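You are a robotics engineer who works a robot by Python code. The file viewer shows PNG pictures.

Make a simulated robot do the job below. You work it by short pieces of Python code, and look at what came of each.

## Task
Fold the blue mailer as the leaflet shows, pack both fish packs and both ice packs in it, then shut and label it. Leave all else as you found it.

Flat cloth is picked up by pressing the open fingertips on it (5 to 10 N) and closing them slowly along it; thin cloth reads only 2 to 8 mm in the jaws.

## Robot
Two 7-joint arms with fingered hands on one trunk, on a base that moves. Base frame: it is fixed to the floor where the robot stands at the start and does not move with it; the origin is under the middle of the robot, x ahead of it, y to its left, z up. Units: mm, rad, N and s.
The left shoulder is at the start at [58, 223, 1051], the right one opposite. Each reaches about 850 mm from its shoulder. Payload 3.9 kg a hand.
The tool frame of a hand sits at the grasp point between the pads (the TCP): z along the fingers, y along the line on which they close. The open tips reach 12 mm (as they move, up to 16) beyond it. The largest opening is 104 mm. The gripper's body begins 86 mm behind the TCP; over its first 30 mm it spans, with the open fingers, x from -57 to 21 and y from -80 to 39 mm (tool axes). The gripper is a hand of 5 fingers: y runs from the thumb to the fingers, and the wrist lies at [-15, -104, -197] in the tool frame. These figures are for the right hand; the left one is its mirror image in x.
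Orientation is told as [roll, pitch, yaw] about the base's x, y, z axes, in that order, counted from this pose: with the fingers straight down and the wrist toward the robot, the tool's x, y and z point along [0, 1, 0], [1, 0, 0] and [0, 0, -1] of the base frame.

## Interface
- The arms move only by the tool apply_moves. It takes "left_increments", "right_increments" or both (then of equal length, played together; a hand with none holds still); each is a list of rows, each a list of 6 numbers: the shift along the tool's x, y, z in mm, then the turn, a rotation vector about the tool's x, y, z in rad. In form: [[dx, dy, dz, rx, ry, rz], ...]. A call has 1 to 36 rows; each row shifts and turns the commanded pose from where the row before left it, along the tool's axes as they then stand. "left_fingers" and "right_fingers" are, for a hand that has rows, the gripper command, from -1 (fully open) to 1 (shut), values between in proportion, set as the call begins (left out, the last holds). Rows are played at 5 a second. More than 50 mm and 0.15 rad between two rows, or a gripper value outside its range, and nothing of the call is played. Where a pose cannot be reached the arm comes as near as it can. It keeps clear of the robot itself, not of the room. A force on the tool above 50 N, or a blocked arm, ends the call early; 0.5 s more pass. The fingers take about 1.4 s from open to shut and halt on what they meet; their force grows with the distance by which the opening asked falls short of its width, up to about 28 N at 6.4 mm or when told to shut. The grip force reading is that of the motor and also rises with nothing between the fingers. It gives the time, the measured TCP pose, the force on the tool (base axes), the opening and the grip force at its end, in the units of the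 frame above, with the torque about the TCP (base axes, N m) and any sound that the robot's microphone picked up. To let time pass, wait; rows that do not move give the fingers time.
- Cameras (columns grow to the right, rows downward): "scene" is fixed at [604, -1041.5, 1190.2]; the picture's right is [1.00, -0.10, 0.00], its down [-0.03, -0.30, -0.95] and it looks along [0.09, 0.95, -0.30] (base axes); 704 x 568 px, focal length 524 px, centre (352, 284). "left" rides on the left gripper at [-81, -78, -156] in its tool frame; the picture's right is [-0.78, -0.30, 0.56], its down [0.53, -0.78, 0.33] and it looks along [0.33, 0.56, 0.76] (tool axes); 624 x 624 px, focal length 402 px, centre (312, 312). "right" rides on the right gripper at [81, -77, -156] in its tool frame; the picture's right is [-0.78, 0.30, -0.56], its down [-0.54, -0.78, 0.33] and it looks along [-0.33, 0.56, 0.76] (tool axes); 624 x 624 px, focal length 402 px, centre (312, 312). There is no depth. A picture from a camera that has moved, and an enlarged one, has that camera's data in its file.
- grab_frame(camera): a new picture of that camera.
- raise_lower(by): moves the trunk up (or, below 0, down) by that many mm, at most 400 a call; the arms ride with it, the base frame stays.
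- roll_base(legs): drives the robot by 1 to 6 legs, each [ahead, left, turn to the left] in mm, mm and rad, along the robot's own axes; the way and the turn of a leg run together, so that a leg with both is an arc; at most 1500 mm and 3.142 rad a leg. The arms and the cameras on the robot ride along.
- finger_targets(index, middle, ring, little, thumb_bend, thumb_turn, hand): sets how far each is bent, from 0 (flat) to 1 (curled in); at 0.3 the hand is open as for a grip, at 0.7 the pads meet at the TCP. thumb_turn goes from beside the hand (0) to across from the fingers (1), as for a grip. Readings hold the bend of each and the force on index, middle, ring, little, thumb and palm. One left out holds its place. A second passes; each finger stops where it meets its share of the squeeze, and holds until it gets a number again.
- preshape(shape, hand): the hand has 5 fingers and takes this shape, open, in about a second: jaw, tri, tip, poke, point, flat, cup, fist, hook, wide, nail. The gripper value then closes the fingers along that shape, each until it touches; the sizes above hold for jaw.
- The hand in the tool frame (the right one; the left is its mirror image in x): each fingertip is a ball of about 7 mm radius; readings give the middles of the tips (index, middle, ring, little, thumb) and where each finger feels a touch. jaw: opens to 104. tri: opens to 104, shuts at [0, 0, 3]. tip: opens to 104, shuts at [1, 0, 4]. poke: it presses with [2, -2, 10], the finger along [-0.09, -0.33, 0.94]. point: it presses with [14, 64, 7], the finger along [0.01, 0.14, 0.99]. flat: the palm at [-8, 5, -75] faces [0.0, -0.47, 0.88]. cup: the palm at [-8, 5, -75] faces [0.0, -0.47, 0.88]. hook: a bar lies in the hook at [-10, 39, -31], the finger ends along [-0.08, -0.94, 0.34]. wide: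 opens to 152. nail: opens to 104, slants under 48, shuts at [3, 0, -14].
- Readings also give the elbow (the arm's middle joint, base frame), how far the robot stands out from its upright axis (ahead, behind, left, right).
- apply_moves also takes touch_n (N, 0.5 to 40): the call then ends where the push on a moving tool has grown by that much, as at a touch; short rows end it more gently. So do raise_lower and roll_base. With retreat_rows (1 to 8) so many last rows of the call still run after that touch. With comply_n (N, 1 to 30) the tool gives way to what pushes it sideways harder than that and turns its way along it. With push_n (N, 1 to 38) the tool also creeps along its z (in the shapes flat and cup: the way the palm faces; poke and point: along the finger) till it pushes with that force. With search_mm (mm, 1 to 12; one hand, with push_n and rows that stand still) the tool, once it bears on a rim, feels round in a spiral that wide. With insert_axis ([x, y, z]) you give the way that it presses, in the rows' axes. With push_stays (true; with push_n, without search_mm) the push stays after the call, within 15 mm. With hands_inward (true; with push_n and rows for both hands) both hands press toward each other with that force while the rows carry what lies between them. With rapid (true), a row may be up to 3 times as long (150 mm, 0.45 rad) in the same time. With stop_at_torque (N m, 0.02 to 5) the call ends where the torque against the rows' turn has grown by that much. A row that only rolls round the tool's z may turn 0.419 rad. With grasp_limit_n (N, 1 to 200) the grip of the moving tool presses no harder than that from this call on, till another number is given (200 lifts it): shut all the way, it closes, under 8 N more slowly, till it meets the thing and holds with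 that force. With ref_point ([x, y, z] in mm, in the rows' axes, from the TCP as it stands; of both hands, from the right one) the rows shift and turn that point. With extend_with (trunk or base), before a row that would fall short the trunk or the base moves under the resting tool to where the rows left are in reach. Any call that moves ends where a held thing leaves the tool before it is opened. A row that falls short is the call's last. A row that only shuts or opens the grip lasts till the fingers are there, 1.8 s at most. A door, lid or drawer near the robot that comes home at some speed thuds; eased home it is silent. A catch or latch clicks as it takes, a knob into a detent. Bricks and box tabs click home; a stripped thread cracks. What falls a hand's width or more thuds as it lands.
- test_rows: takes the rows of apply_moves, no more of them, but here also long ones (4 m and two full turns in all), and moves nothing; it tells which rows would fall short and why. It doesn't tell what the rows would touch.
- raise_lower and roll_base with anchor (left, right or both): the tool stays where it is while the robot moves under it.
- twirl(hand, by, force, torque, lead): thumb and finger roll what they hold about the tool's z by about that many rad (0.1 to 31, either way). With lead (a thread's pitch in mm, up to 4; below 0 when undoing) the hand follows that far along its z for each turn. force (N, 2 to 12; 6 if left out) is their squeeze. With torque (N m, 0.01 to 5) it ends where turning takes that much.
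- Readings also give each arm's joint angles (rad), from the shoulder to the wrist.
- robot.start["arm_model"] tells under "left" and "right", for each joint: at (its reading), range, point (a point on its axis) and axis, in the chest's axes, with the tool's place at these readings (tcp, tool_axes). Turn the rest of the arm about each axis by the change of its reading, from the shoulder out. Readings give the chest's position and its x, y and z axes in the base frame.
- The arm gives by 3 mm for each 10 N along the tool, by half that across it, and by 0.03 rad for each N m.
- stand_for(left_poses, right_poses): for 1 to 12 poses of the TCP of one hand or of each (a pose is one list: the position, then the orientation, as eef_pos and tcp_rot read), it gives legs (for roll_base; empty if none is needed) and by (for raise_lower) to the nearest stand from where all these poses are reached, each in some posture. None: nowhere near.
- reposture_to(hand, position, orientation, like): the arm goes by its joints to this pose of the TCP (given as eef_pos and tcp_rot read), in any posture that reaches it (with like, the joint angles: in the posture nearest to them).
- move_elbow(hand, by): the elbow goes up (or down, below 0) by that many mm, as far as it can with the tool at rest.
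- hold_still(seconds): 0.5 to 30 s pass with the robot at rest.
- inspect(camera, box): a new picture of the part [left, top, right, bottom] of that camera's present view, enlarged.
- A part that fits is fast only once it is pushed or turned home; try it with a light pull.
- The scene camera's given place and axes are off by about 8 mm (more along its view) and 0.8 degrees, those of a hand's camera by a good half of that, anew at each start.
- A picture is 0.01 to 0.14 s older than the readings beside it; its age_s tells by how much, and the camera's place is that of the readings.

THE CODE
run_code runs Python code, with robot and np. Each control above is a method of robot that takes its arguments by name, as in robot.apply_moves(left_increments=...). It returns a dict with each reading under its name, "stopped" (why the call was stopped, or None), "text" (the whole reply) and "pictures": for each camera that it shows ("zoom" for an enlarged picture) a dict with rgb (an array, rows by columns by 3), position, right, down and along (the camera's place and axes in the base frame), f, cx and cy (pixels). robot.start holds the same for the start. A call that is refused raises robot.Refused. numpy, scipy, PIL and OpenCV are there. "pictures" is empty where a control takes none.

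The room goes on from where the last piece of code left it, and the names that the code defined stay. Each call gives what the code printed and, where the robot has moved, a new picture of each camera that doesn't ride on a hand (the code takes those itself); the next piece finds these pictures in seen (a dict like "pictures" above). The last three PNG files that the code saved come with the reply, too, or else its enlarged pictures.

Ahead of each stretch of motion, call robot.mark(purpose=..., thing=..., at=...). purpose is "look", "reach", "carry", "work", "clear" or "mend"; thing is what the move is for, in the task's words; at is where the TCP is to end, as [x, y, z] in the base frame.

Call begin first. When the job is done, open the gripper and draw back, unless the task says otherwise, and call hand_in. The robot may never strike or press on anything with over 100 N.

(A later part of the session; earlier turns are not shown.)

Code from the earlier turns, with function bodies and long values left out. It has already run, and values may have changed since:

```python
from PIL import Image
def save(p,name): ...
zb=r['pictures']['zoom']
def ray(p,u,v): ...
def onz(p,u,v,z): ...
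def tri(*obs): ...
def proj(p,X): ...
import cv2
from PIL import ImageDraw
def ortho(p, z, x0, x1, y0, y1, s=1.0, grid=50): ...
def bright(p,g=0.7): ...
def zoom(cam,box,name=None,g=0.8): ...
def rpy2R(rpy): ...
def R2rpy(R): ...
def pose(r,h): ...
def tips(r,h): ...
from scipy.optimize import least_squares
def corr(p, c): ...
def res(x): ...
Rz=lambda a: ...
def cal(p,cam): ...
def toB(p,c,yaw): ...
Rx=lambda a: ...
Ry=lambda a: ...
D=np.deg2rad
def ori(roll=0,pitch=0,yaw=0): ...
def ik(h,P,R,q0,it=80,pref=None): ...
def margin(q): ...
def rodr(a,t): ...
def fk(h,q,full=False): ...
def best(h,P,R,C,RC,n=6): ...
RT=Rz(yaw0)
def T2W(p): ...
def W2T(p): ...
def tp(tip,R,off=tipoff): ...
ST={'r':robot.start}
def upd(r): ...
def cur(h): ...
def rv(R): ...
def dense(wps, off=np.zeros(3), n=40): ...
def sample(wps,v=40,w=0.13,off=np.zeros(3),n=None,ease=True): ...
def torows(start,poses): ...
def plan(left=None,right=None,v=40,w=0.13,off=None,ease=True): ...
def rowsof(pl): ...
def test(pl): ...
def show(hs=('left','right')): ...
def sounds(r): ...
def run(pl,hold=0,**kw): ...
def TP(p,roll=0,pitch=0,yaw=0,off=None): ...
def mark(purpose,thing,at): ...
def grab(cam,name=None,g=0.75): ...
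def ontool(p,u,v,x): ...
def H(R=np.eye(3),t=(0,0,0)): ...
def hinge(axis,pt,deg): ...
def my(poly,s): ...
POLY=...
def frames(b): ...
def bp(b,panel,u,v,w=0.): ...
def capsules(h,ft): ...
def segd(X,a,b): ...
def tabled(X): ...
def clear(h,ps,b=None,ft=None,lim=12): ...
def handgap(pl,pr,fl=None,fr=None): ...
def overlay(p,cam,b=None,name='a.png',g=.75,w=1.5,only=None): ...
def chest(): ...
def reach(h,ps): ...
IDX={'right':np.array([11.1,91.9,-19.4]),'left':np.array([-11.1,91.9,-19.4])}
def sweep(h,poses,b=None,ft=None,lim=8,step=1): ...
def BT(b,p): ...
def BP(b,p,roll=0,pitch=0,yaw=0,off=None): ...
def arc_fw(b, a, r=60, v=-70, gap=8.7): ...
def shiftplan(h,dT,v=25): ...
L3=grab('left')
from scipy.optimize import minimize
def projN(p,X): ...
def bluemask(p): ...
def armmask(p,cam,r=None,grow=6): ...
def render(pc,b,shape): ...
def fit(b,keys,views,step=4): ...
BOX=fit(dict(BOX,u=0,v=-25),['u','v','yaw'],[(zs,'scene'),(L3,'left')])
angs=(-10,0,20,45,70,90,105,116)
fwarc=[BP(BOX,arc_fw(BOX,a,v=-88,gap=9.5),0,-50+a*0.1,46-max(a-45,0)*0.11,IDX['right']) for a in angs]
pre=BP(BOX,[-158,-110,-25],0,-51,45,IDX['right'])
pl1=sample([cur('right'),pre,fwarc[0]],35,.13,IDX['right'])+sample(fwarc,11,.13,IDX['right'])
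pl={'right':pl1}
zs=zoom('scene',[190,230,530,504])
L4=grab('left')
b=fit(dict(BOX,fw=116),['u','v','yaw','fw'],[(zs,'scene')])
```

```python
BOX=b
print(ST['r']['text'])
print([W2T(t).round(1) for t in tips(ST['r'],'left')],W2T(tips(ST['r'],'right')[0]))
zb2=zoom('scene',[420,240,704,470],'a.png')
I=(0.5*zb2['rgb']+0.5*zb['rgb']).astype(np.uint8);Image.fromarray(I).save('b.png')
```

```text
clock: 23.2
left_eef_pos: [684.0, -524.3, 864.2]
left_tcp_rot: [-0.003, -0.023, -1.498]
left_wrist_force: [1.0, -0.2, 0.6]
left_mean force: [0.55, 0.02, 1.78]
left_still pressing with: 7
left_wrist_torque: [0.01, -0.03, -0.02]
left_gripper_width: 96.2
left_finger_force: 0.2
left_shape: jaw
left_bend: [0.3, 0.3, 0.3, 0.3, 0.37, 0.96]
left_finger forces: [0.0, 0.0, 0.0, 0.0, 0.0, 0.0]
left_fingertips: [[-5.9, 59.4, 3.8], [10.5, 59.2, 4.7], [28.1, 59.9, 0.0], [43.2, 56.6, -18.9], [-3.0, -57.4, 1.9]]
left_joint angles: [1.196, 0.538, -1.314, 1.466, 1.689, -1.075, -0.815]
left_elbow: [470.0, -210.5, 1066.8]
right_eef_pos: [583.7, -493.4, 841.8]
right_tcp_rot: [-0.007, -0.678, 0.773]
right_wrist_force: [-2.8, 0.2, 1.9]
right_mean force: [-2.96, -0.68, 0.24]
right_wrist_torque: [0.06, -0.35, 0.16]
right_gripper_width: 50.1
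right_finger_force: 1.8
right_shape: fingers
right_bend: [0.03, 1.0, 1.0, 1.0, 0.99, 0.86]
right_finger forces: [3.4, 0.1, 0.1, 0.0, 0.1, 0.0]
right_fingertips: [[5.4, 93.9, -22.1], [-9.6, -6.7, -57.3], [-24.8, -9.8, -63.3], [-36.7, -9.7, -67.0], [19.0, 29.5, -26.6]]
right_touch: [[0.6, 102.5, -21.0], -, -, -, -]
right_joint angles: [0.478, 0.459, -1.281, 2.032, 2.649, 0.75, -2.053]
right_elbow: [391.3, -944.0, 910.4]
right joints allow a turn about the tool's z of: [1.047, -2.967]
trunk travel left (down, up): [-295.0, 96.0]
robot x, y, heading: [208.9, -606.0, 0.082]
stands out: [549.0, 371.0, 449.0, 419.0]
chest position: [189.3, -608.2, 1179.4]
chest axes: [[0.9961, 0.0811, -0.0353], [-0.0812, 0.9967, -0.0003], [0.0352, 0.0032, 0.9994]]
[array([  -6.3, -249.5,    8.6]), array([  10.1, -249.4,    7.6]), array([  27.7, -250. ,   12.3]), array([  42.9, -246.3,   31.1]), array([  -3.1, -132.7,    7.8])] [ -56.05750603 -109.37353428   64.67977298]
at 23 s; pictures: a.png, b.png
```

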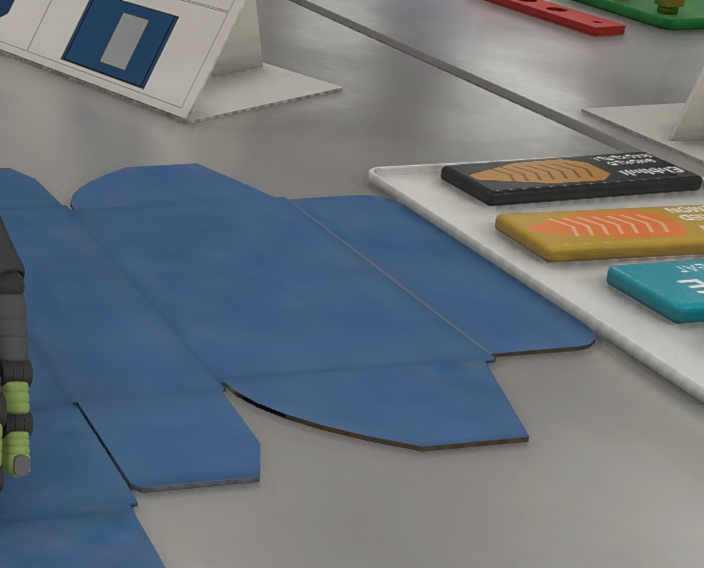

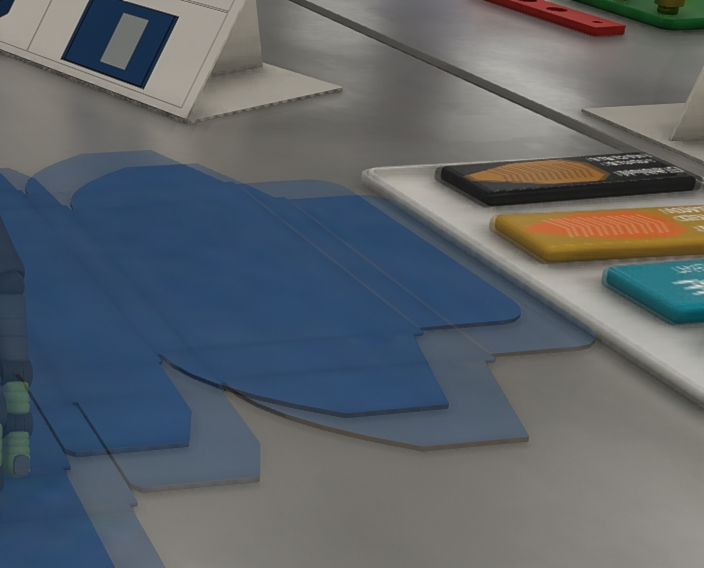

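```python
mark('mend','base panel of the blue mailer',cur('left')[0])
r=upd(robot.apply_moves(left_increments=[[0]*6]*3,push_n=16,push_stays=True));show()
print([W2T(t).round(1) for t in tips(ST['r'],'left')])
print(clear('left',cur('left'),dict(BOX,fw=116),lim=8))
angs=(112,122)
arc=[BP(BOX,arc_fw(BOX,a,r=64,v=-84,gap=9.5),0,-36,40,IDX['right']) for a in angs]
sweep('right',arc,[dict(BOX,fw=a-6) for a in angs]);print(min(handgap(cur('left'),p) for p in arc))
pl=plan(right=arc,v=8,off={'right':IDX['right']});test(pl)
```

```text
left T [  -2.3 -191.4    8.9] rpy [  0.2  -2.1 -90. ] F [-2.3  0.2 14.1] w 97.3 ff [0.0, 7.6, 0.0, 0.0, 7.3, 0.0] q [ 1.18  0.53 -1.31  1.46  1.69 -1.06 -0.83]
right T [ -97.5 -150.8   -9.1] rpy [ -0.6 -39.1  40.2] F [-2.   3.9  6.1] w 54.6 ff [7.3, 0.0, 0.0, 0.1, 0.0, 0.0] q [ 0.48  0.46 -1.28  2.03  2.65  0.75 -2.06]
t 24.5 stopped: None
[array([  -8.2, -250.9,    7.2]), array([   8.2, -250.7,    6.4]), array([  25.8, -251.3,   11.1]), array([  40.9, -247.3,   30. ]), array([  -3.2, -130.8,    5.7])]
{'thumb3-base': -2.0, 'middle3-iR': -0.4, 'index3-iR': 0.5, 'thumb3-table': 0.7, 'thumb1-fw': 2.0, 'middle3-table': 2.4, 'middle3-sR': 2.6, 'thumb1-eFR': 3.1, 'index3-table': 3.2, 'index3-sR': 3.5, 'ring3-iR': 4.5, 'ring3-sR': 6.6, 'ring3-table': 7.1, 'middle3-oR': 7.4}
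 clearance right {'index3-fw': (-4.0, 0), 'ring1-eFR': (5.1, 1), 'ring2-eFR': (6.6, 1), 'little1-eFR': (7.4, 1)}
(19.8, 'thumb1', 'index3')
TEST 5 every row is in reach
right fingertips at the last pose, as now bent (base frame): [[650.0, -452.0, 913.0], [587.0, -535.0, 879.0], [594.0, -551.0, 882.0], [601.0, -560.0, 885.0], [603.0, -482.0, 875.0]]
at 25 s; pictures: scene
```

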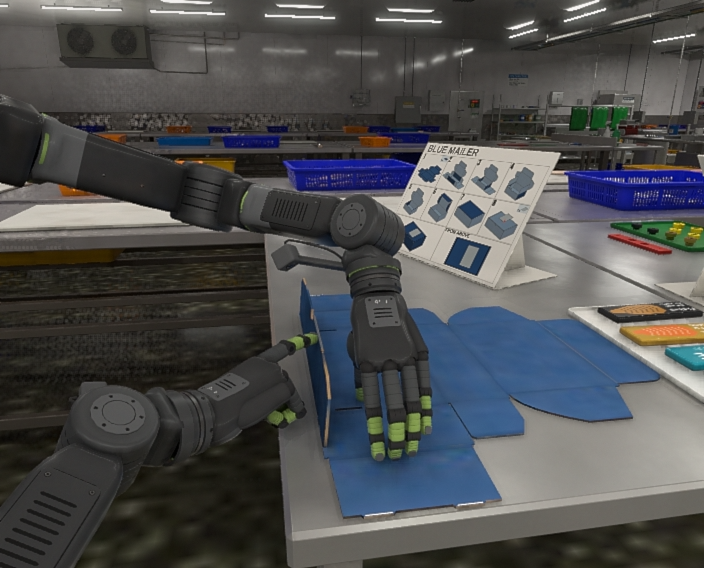

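```python
r=ST['r'];print({k:r[k] for k in r if k.startswith('right_')})
print(W2T(tips(r,'right')[0]))
zs=zoom('scene',[190,230,530,504]);L4=grab('left');R4=grab('right','c.png')
b=fit(dict(BOX),['u','v','yaw','fw'],[(zs,'scene')])
overlay(zoom('scene',[220,290,380,420]),'scene',b,'a.png');overlay(L4,'left',b,'b.png')
```

```text
{'right_eef_pos': [584.0, -492.4, 844.1], 'right_tcp_rot': [-0.01, -0.682, 0.777], 'right_wrist_force': [-2.3, 3.7, 6.1], 'right_wrist_torque': [-0.04, -0.44, 0.23], 'right_gripper_width': 54.6, 'right_finger_force': 4.1, 'right_shape': 'fingers', 'right_bend': [0.0, 1.0, 1.0, 1.0, 0.99, 0.86], 'right_finger forces': [7.3, 0.0, 0.0, 0.1, 0.0, 0.0], 'right_fingertips': [[7.9, 97.9, -28.6], [-9.6, -6.7, -57.3], [-24.8, -9.8, -63.3], [-36.7, -9.7, -67.0], [19.0, 29.5, -26.6]], 'right_joint angles': [0.482, 0.457, -1.281, 2.03, 2.651, 0.749, -2.056], 'right_elbow': [394.4, -942.5, 910.5], 'right_mean force': [-2.46, 0.84, 0.67], 'right_touch': [[6.0, 106.2, -26.6], None, None, None, None]}
[ -58.52180402 -107.04275967   74.75109304]
fit {'u': 22.8, 'v': -28.4, 'yaw': -0.6, 'fw': 91.9} 7765
at 29 s; pictures: c.png, a.png, b.png
```

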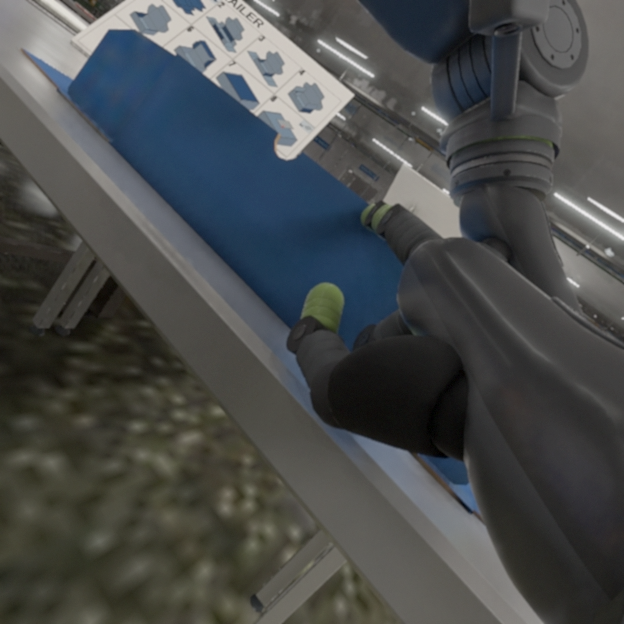

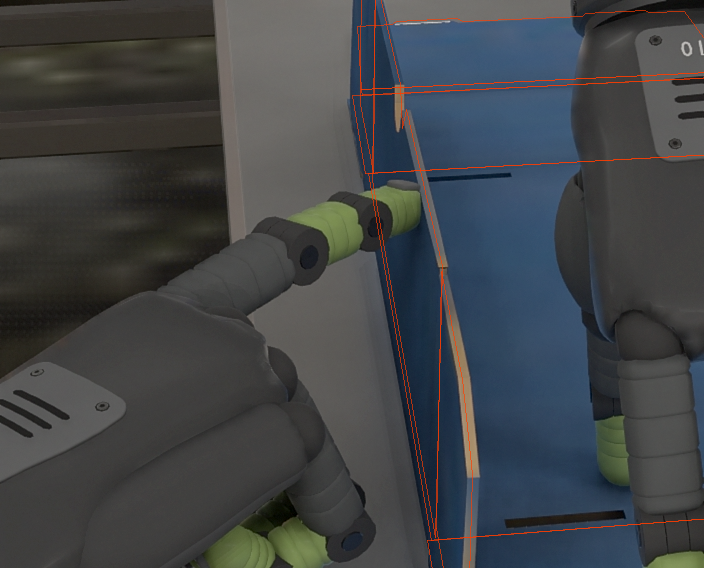

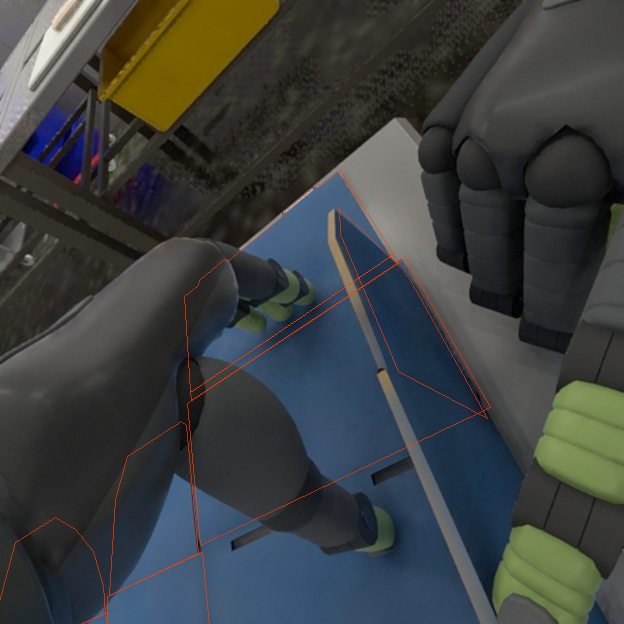

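```python
r=robot.grab_frame(camera='scene');print(r['text'][:300],list(r))
r=upd(robot.hold_still(seconds=0.5));show();print(r['right_fingertips'][0],r['right_touch'],r['right_mean force'],r['left_mean force'],W2T(tips(r,'right')[0]))
zoom('scene',[280,315,345,368],'a.png');zoom('right',[310,150,450,290],'b.png');zoom('left',[400,400,624,624],'c.png')
```

```text
taken ['stopped', 'text', 'taken', 'pictures']
left T [  -2.3 -191.3    9.3] rpy [  0.3  -1.7 -90. ] F [-1.3  1.3 16.3] w 95.0 ff [0.0, 7.5, 0.1, 0.0, 9.0, 0.1] q [ 1.18  0.53 -1.31  1.46  1.68 -1.06 -0.83]
right T [ -99.7 -151.9   -8.1] rpy [  0.1 -39.9  39.5] F [-3.2  2.1  7.7] w 52.0 ff [7.8, 0.0, 0.0, 0.0, 0.1, 0.0] q [ 0.47  0.46 -1.27  2.03  2.63  0.74 -2.04]
t 31.2 stopped: None
[16.4, 96.8, -26.0] [[13.8, 105.1, -24.7], None, None, None, None] [-1.7, -1.86, 7.61] [-1.71, 3.09, 16.45] [ -65.66843202 -102.66430659   73.9414946 ]
at 32 s; pictures: scene, a.png, b.png, c.png
```

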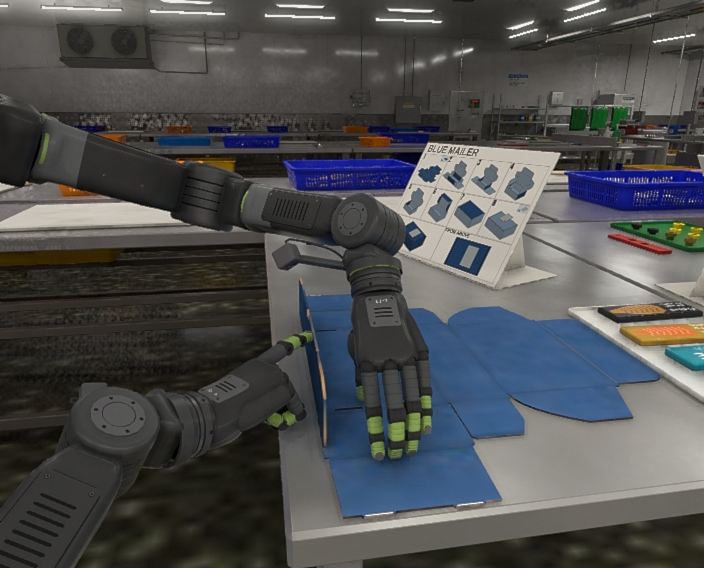

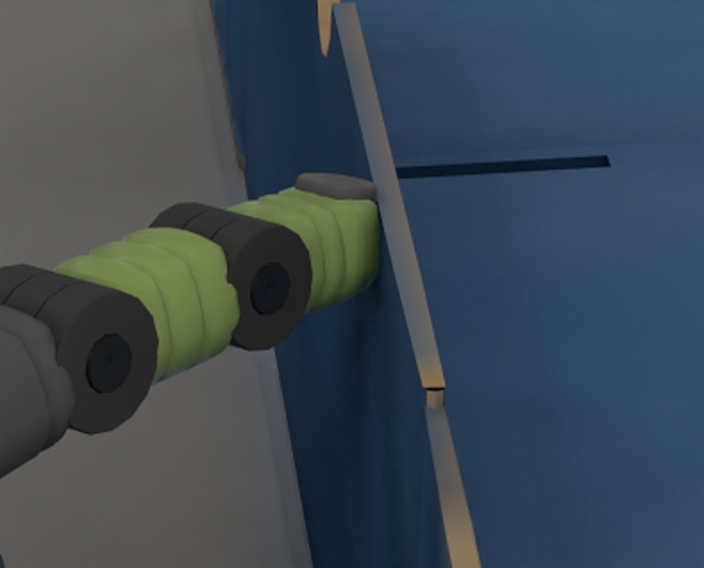

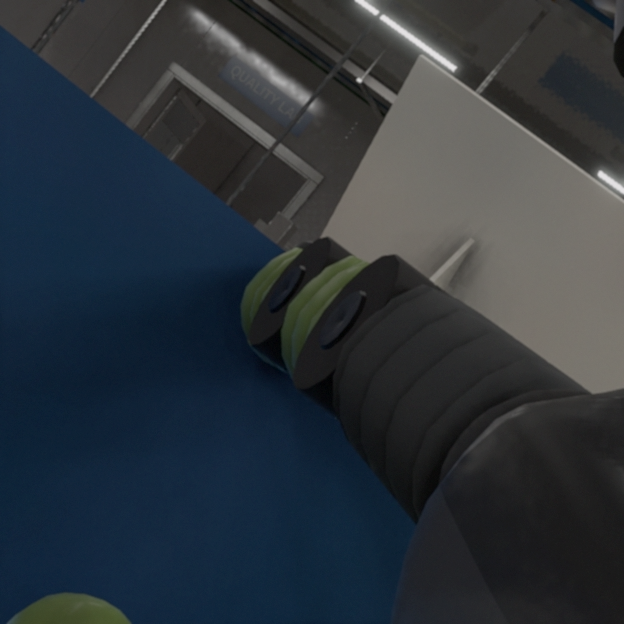

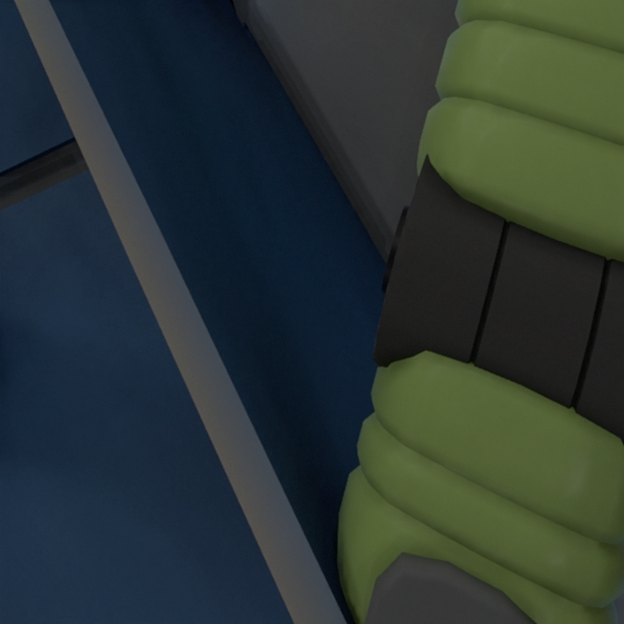

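```python
P,R=cur('right')
pl=plan(right=[(P+RT@np.array([-8,-3,9.]),R),(P+RT@np.array([-45,-15,6.]),R)],v=12)
mark('mend','front wall of the blue mailer',pl['right'][-1][0])
r=run(pl,hold=2);show();print(r['right_fingertips'][0],W2T(tips(r,'right')[0]))
zs=zoom('scene',[190,230,530,504]);L4=grab('left');R4=grab('right')
b=fit(dict(BOX,fw=70),['u','v','yaw','fw'],[(zs,'scene')])
overlay(zs,'scene',b,'a.png');overlay(L4,'left',b,'b.png');overlay(R4,'right',b,'c.png')
```

```text
> right joints allow a turn about the tool's z of: [0.873, -2.793]
left T [  -1.8 -191.4    9.3] rpy [  0.1  -1.7 -90.1] F [-2.3  2.5 15.1] w 94.5 ff [0.1, 7.0, 0.0, 0.0, 8.2, 0.1] q [ 1.18  0.53 -1.31  1.46  1.69 -1.07 -0.83]
right T [-140.9 -165.6   -6.5] rpy [  0.1 -38.3  39.2] F [ 0.5 -0.1 -0.7] w 50.9 ff [0.1, 0.0, 0.1, 0.1, 0.0, 0.0] q [ 0.39  0.51 -1.3   2.16  2.59  0.82 -2.07]
t 35.0 stopped: None
[12.0, 95.7, -25.3] [-102.47641605 -118.81374195   72.70911008]
fit {'u': 20.9, 'v': -28.6, 'yaw': -0.2, 'fw': 52.9} 6151
at 36 s; pictures: scene, a.png, b.png, c.png
```

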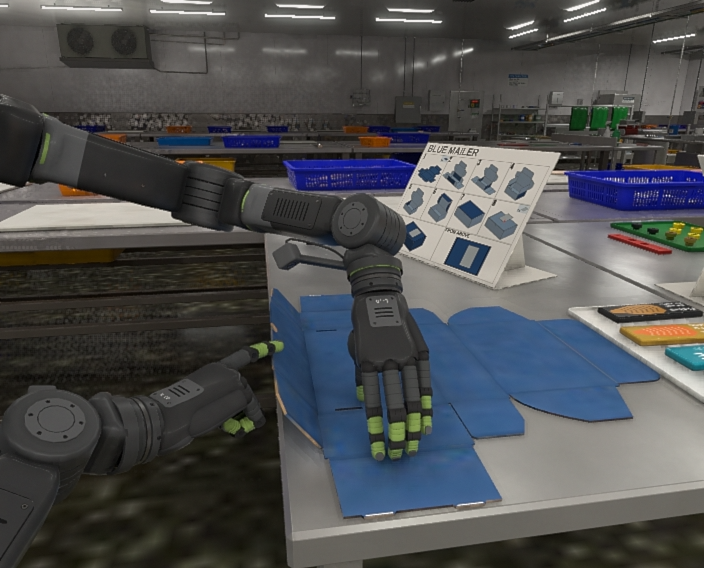

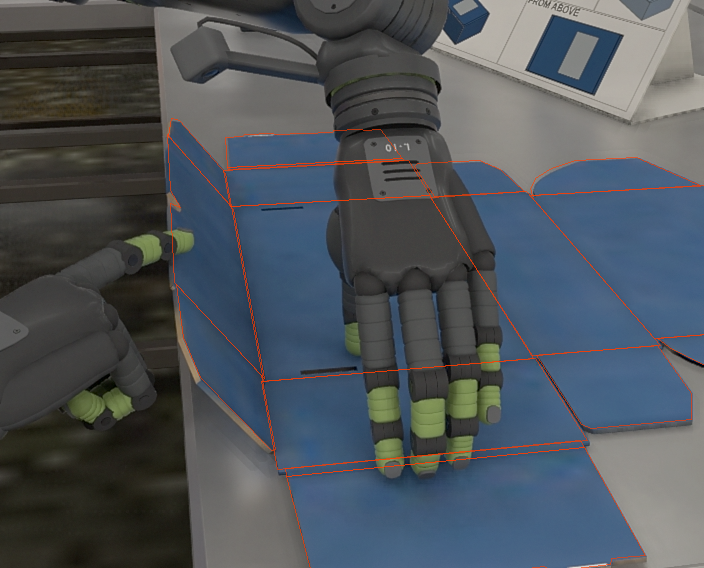

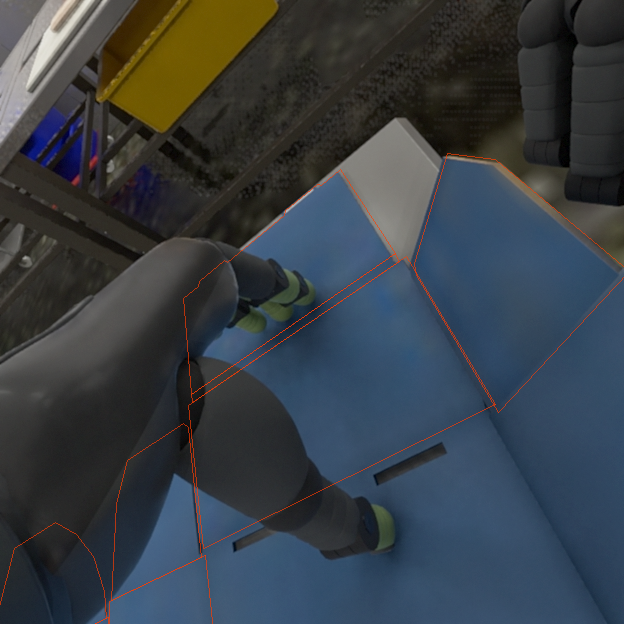

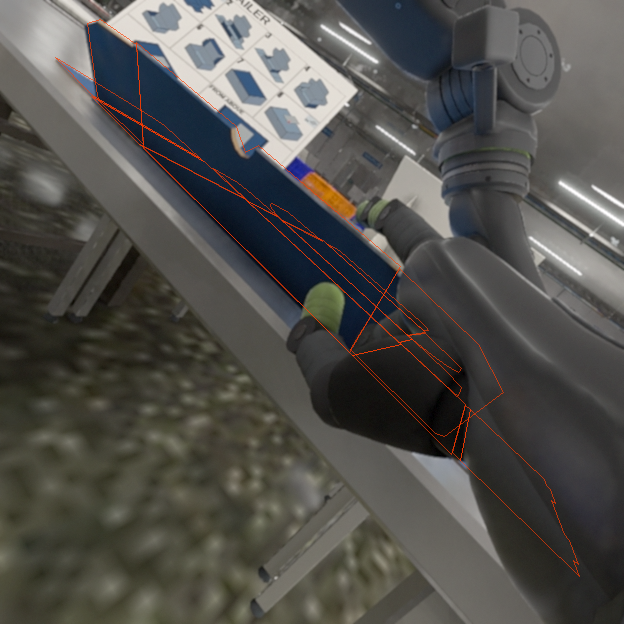

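```python
BOX=b
for q4 in (0.05,0.3,0.5,0.8,2.0,2.3,2.5):
    _,_,pts,_=fk('right',[0.8,0.6,-0.5,q4,0,0,0],True);print(q4,np.linalg.norm(pts[5]-pts[1]).round(0),end='; ')
def arc_bw(a,r=58,v=-111,gap=9.):
    a=D(a);return np.array([80+r*np.cos(a)+gap*np.sin(a),v,-1.7+r*np.sin(a)-gap*np.cos(a)])
B1=dict(BOX,u=-12,v=-240,yaw=0)
MID={'left':np.array([10.5,59.2,4.7]),'right':np.array([-11,59.2,4.])}
PS=[('back0','right',BP(B1,arc_bw(-8),0,-45,90,IDX['right'])),('back60','right',BP(B1,arc_bw(60),0,-38,95,IDX['right'])),('back145','right',BP(B1,arc_bw(150,v=-90),0,0,100,IDX['right'])),
('holdA','left',BP(B1,[-15,-60,6],0,-8,-15,MID['left'])),('holdB','left',BP(B1,[25,50,10],0,-1,-90)),
('fw0','right',BP(B1,[-140,-60,45],0,15,80,IDX['right'])),('fw1','right',BP(B1,[-35,-60,42],0,15,80,IDX['right'])),
('earF','right',BP(B1,[-92,-175,55],0,10,90,IDX['right'])),('side0','right',BP(B1,[0,-250,-14],0,-50,90,IDX['right'])),('pinch','right',BP(B1,[0,-124,40],0,0,90))]
print()
def chest_at(u,v,hd,z=1180):
    R=RT@Rz(D(hd));p=T2W([u,v,0]);p[2]=z;return p+R@np.array([-20,0,0]),R@Ry(0.035)
def wr(h,ps): return ps[0]+ps[1]@np.array([15 if h=='left' else -15,-104,-197])
for st in ((-400,-240,0),(-430,-350,15),(-400,-440,28),(-420,-400,25),(-370,-480,35)):
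    C,RC=chest_at(*st);print(st)
    print('   ',' | '.join('%s %d %s'%(n,np.linalg.norm(RC.T@(wr(h,ps)-C)-[39,225 if h=='left' else -221,0]),(RC.T@(wr(h,ps)-C)).round(0).astype(int).tolist()) for n,h,ps in PS))
```

```text
0.05 631.0; 0.3 629.0; 0.5 620.0; 0.8 596.0; 2.0 375.0; 2.3 295.0; 2.5 238.0; 
(-400, -240, 0)
    back0 658 [582, -375, -338] | back60 614 [583, -371, -243] | back145 479 [506, -278, -96] | holdA 321 [216, -7, -136] | holdB 431 [452, 157, -106] | fw0 237 [271, -206, -50] | fw1 340 [376, -206, -49] | earF 330 [344, -337, -51] | side0 617 [447, -512, -361] | pinch 394 [426, -228, -75]
(-430, -350, 15)
    back0 620 [524, -406, -340] | back60 574 [525, -404, -245] | back145 452 [475, -295, -98] | holdA 320 [265, 43, -135] | holdB 514 [536, 140, -103] | fw0 239 [267, -165, -50] | fw1 333 [368, -192, -50] | earF 283 [303, -310, -52] | side0 560 [358, -503, -364] | pinch 379 [411, -226, -75]
(-400, -440, 28)
    back0 558 [436, -413, -343] | back60 506 [437, -411, -248] | back145 393 [413, -295, -100] | holdA 314 [284, 81, -134] | holdB 551 [570, 115, -102] | fw0 229 [239, -122, -51] | fw1 301 [332, -171, -51] | earF 216 [242, -272, -54] | side0 492 [252, -470, -368] | pinch 335 [366, -214, -77]
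(-420, -400, 25)
    back0 582 [458, -436, -343] | back60 532 [460, -434, -247] | back145 413 [429, -319, -99] | holdA 327 [281, 50, -134] | holdB 549 [564, 98, -102] | fw0 223 [246, -155, -51] | fw1 307 [342, -199, -51] | earF 240 [257, -305, -54] | side0 520 [278, -502, -367] | pinch 347 [378, -240, -77]
(-370, -480, 35)
    back0 521 [381, -409, -345] | back60 464 [383, -408, -250] | back145 354 [372, -291, -101] | holdA 311 [291, 99, -134] | holdB 563 [578, 97, -101] | fw0 225 [221, -97, -52] | fw1 280 [307, -158, -52] | earF 177 [206, -247, -56] | side0 457 [192, -443, -370] | pinch 306 [335, -204, -78]
at 36 s; pictures: none, as the robot has not moved
```

```python
TH={'left':np.array([-0.4,-59.,1.5]),'right':np.array([0,-59.5,2.])}
JAW={h:robot.start[h+'_fingertips'] for h in ('left','right')}
P,R=cur('left')
Lp=BP(BOX,[118,214,9],0,-15,-45,TH['left'])
pl=plan(left=[(P+[0,0,35]+RT@np.array([10,10,0.]),R),BP(BOX,[112,180,45],0,-15,-48,TH['left']),Lp],right=[TP([-150,-200,80],0,-38,45,IDX['right']),TP([-150,-560,60],0,-40,60,IDX['right'])],v=45,w=.14)
test(pl);sweep('left',pl['left'],ft=JAW['left']);sweep('right',pl['right']);print(min(handgap(a,b) for a,b in zip(pl['left'],pl['right'])))
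```

```text
TEST 12 every row is in reach
left fingertips at the last pose, as now bent (base frame): [[877.0, -218.0, 884.0], [889.0, -206.0, 883.0], [900.0, -193.0, 888.0], [904.0, -176.0, 905.0], [795.0, -139.0, 856.0]]
right fingertips at the last pose, as now bent (base frame): [[560.0, -906.0, 920.0], [536.0, -1005.0, 879.0], [548.0, -1017.0, 881.0], [558.0, -1024.0, 885.0], [532.0, -949.0, 879.0]]
 clearance left {'thumb3-table': (4.7, 11)}
 clearance right {'index3-fw': (7.4, 0)}
(94.7, 'thumb1', 'index3')
at 38 s; pictures: scene
```

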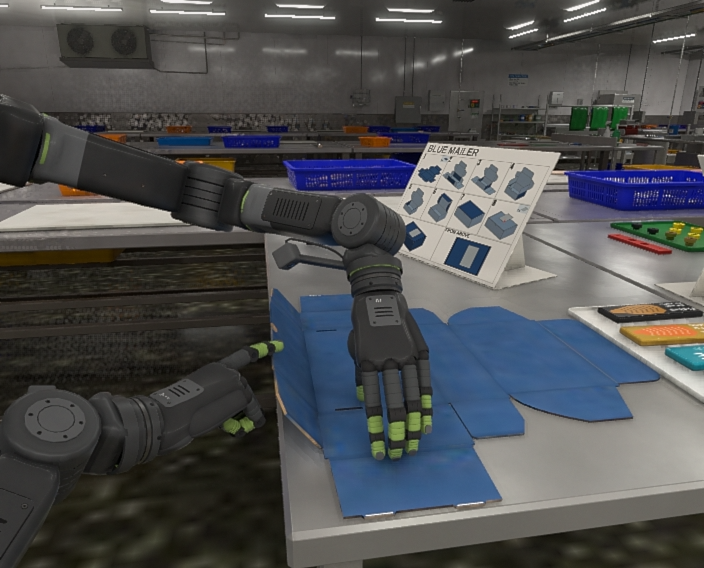

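```python
Lp=BP(BOX,[118,214,11],0,-15,-45,TH['left'])
pl=plan(left=[(P+[0,0,35]+RT@np.array([10,10,0.]),R),BP(BOX,[112,180,45],0,-15,-48,TH['left']),Lp],right=[TP([-150,-200,80],0,-38,45,IDX['right']),TP([-150,-560,60],0,-40,60,IDX['right'])],v=45,w=.14)
mark('reach','left back ear of the blue mailer',Lp[0])
r=run(pl,left_fingers=-1);show();print('target',W2T(Lp[0]),'thumb',W2T(tips(r,'left')[4]),r['left_fingertips'])
zs=zoom('scene',[210,230,660,530]);L4=grab('left')
b=fit(dict(BOX),['u','v','yaw','fw'],[(zs,'scene')])
overlay(zs,'scene',b,'a.png');overlay(L4,'left',b,'b.png')
```

```text
> left joints allow a turn about the tool's z of: [0.0, -0.524]
  > right joints allow a turn about the tool's z of: [4.712, -4.014]
left T [179.1 145.5  20.6] rpy [ -0.1 -14.6 -45.3] F [-0.3 -0.1  0.5] w 97.6 ff [0.0, 0.1, 0.0, 0.0, 0.6, 0.1] q [ 1.24  0.6  -0.93  0.37  1.96 -1.11 -1.37]
right T [-168.9 -618.   -14.9] rpy [  0.2 -40.   59.5] F [-0.7  1.6 -0.6] w 50.9 ff [0.0, 0.0, 0.0, 0.0, 0.1, 0.1] q [-0.12  1.57 -0.75  1.58  0.29  1.06  0.65]
t 42.1 stopped: None
target [179.81338818 145.10595939  27.7192124 ] thumb [139.68942225 185.35151354   4.75812184] [[-5.9, 59.4, 3.8], [10.5, 59.2, 4.7], [28.1, 59.9, 0.0], [43.2, 56.6, -18.9], [0.0, -58.2, 1.2]]
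fit {'u': 21.1, 'v': -28.4, 'yaw': -0.1, 'fw': 52.7} 4253
at 42 s; pictures: scene, a.png, b.png
```

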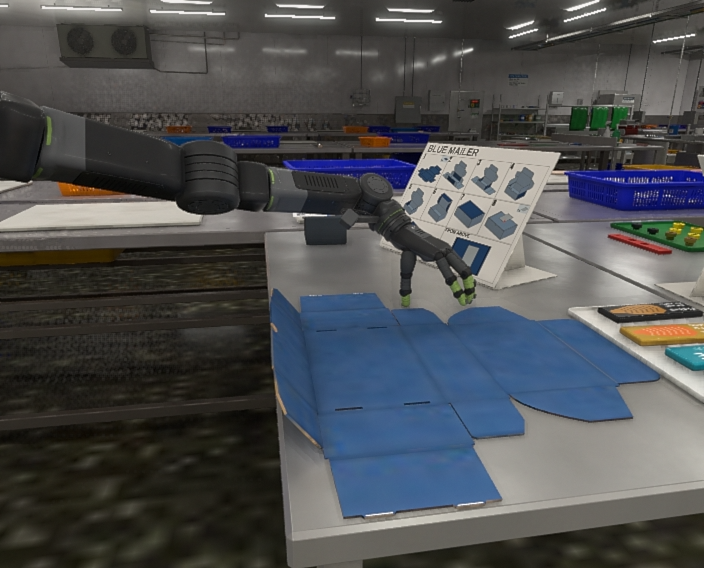

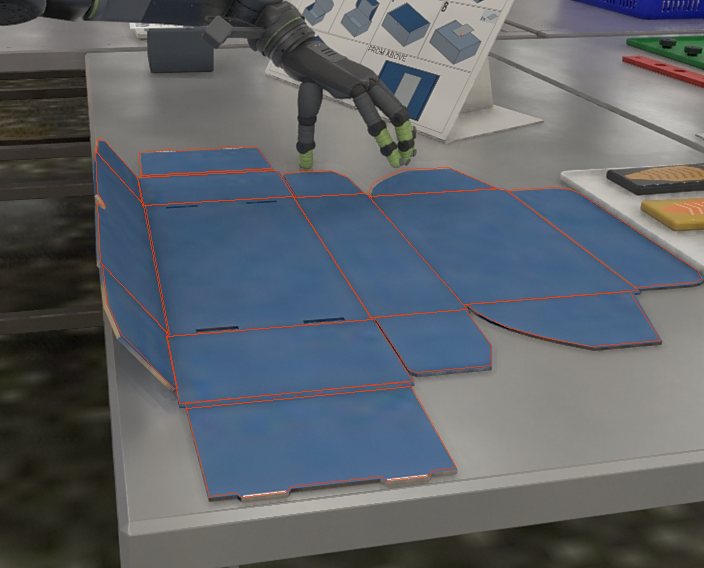

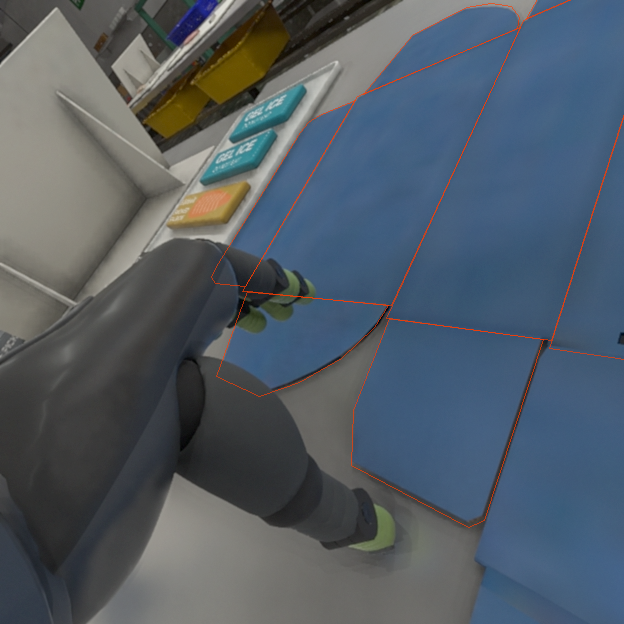

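```python
BOX=b
pl=shiftplan('left',[-19,-128,0],v=20)
mark('carry','blue mailer',cur('left')[0]+RT@np.array([-33,-219,0.]))
r=run(pl,push_n=2);show(['left']);print('thumb',W2T(tips(r,'left')[4]))
zs=zoom('scene',[190,250,700,568]);L4=grab('left')
b=fit(dict(BOX,u=3,v=-148),['u','v','yaw'],[(zs,'scene')])
overlay(zs,'scene',b,'a.png');overlay(L4,'left',b,'b.png')
```

```text
> left joints allow a turn about the tool's z of: [0.698, -0.349]
left T [158.5  18.3  23.3] rpy [  0.1 -14.6 -45.3] F [-0.3  1.1  0.8] w 99.0 ff [0.0, 0.0, 0.0, 0.0, 1.0, 0.1] q [ 1.08  0.72 -1.02  1.07  1.74 -0.81 -0.8 ]
t 44.7 stopped: None
thumb [117.56356805  57.26374243   5.99671883]
fit {'u': -3.1, 'v': -134.2, 'yaw': -2.6} 5870
at 45 s; pictures: scene, a.png, b.png
```

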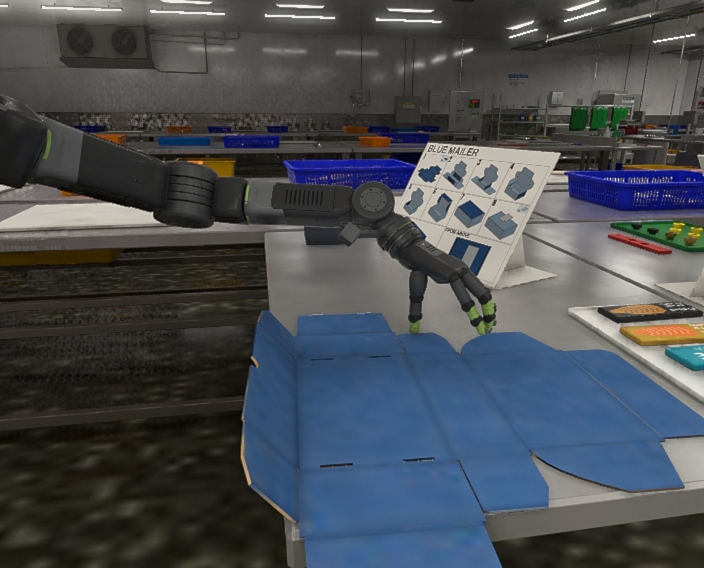

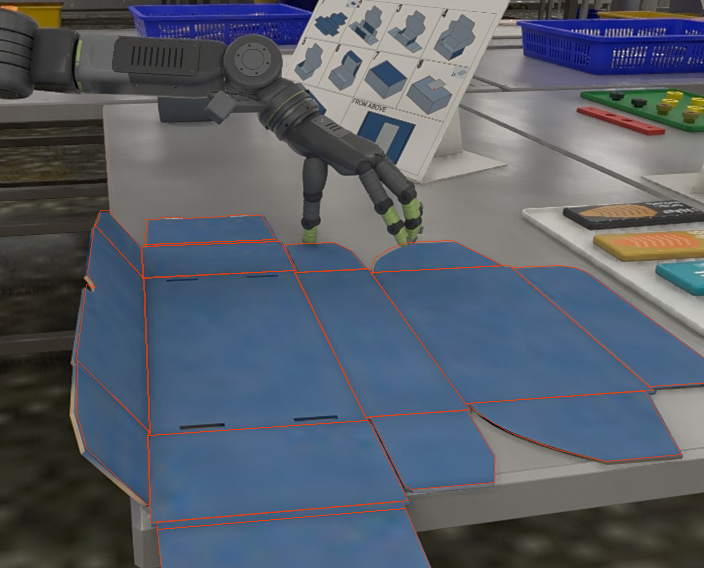

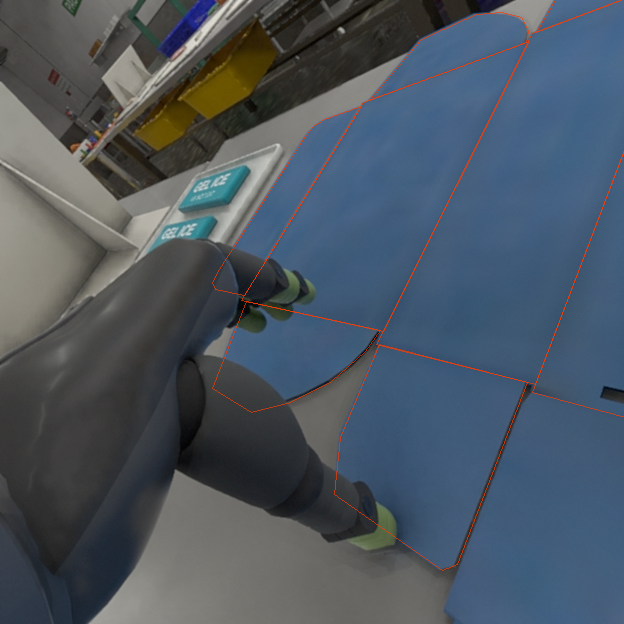

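```python
BOX=b
P,R=cur('left')
mark('mend','blue mailer',P+RT@np.array([-8,12,-2.]))
pl=plan(left=[(P+RT@np.array([-8,13,0.]),R)],v=8)
r=run(pl,hold=2,push_n=5);show(['left']);print('thumb',W2T(tips(r,'left')[4]))
P,R=cur('left')
mark('carry','blue mailer',P+RT@np.array([-8,-102,0.]))
r=run(shiftplan('left',[-8,-102,0],v=15),push_n=5);show(['left']);print('thumb',W2T(tips(r,'left')[4]))
zs=zoom('scene',[150,230,704,568]);L4=grab('left')
b=fit(dict(BOX,u=-10,v=-225,yaw=-4),['u','v','yaw'],[(zs,'scene')])
overlay(zs,'scene',b,'a.png');overlay(L4,'left',b,'b.png');overlay(grab('right'),'right',b,'c.png')
```

```text
> left joints allow a turn about the tool's z of: [0.698, -0.349]
left T [151.9  28.4  22.1] rpy [  0.2 -14.3 -45.3] F [-0.8  0.5  6.5] w 96.1 ff [0.0, 0.0, 0.1, 0.0, 6.4, 0.1] q [ 1.06  0.74 -1.01  1.09  1.75 -0.81 -0.82]
t 46.3 stopped: None
thumb [112.92365489  66.44472573   6.54281279]
  > left joints allow a turn about the tool's z of: [1.047, -2.793]
left T [143.8 -72.4  19.6] rpy [  0.5 -14.6 -45.4] F [1.  1.  3.4] w 93.2 ff [0.1, 0.0, 0.0, 0.0, 3.7, 0.1] q [ 1.08  0.66 -1.11  1.26  1.49 -0.7  -0.45]
t 48.4 stopped: None
thumb [106.50021181 -33.72244343   4.42161337]
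fit {'u': -19.6, 'v': -227.1, 'yaw': -5.6} 7093
at 50 s; pictures: scene, a.png, b.png, c.png
```

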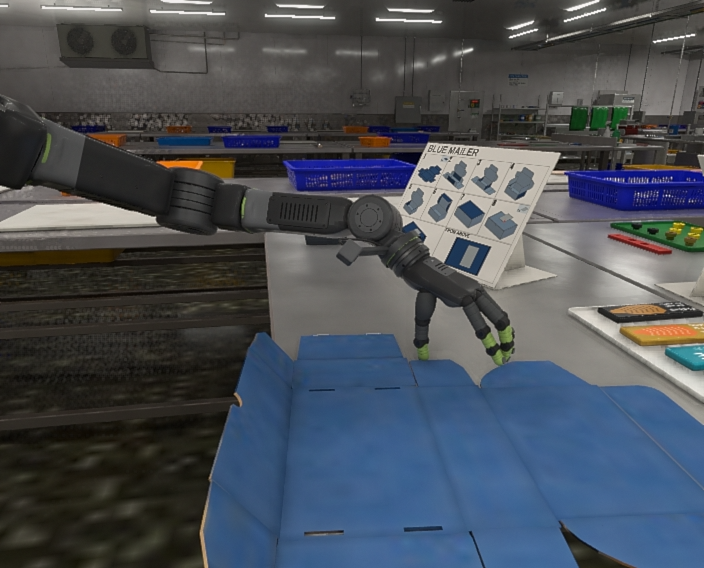

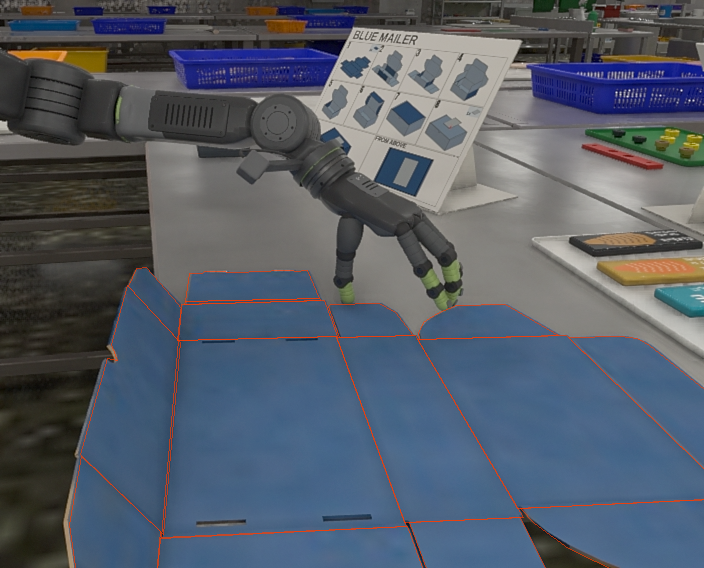

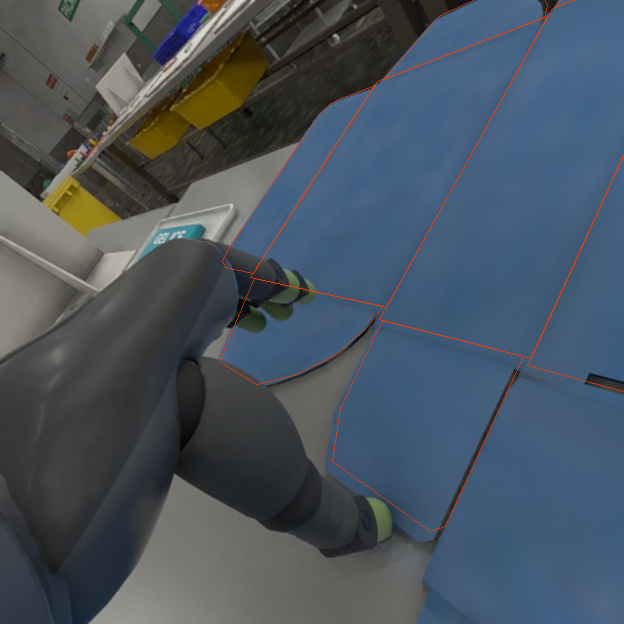

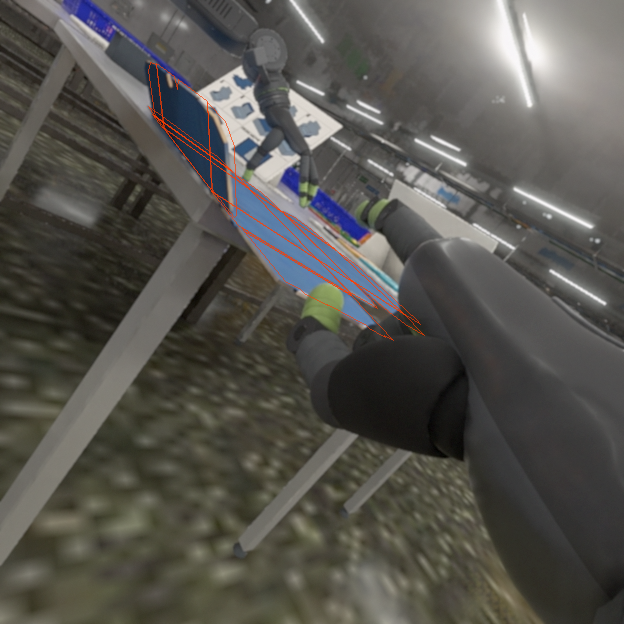

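```python
def ptfit(b,keys,obs):
    def f(x):
        bb=dict(b,**dict(zip(keys,x)));Fm=frames(bb)
        return np.concatenate([proj(cal(p,c),(Fm[n]@np.r_[pt,1.])[:3])-np.array(px) for p,c,n,pt,px in obs])
    s=least_squares(f,[b[k] for k in keys],loss='soft_l1',f_scale=2);o=dict(b,**{k:round(float(v),1) for k,v in zip(keys,s.x)})
    print('ptfit',{k:o[k] for k in keys},s.fun.round(0));return o
SL=lambda a,c:(a*42.3,c*120.6,1.5)
b=ptfit(b,['u','v','yaw'],[(zs,'scene','base',SL(-1,-1),(221,522.5)),(zs,'scene','base',SL(1,-1),(346.5,517.5)),(zs,'scene','base',SL(-1,1),(218,341.5)),(zs,'scene','base',SL(1,1),(302,339)),(zs,'scene','iL',(-73.7,294.5,1.5),(191,273)),(zs,'scene','iL',(73.7,294.5,1.5),(309,269))])
_ov=overlay
def overlay(p,cam,b=None,name='a.png',g=.75,w=1.5,only=None):
    b=b or BOX;pc=cal(p,cam);I=Image.fromarray(bright(p,g)['rgb']);Dr=ImageDraw.Draw(I,'RGBA');Fm=frames(b)
    L=list(POLY.items())+[('base',[(a*26,c*118.4),(a*58.6,c*118.4),(a*58.6,c*122.8),(a*26,c*122.8)]) for a in (-1,1) for c in (-1,1)]
    for n,poly in L:
        if only and n not in only: continue
        A=Fm[n];s=1.5 if (pc['position']-A[:3,3])@A[:3,2]>0 else -1.5
        X=[(A@np.array([u,v,s,1]))[:3] for u,v in poly]
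        if min((x-pc['position'])@pc['along'] for x in X)<20: continue
        q=[tuple(proj(pc,x)-.5) for x in X];Dr.line(q+q[:1],fill=(255,60,0,150))
    I.save(name)
overlay(zs,'scene',b,'a.png');overlay(grab('left'),'left',b,'b.png')
print([ (Rz(-D(b['yaw']))@(np.array([u,-338,0])-[b['u'],b['v'],0])).round(1) for u in (-100,0,110,300)])
```

```text
ptfit {'u': -18.7, 'v': -223.1, 'yaw': -5.8} [-0.  0.  0. -0. -0. -0. -1.  0.  1. -1. -0.  1.]
[array([ -69.3, -122.5,    0. ]), array([  30.2, -112.4,    0. ]), array([ 139.7, -101.3,    0. ]), array([328.7, -82.1,   0. ])]
at 52 s; pictures: a.png, b.png
```

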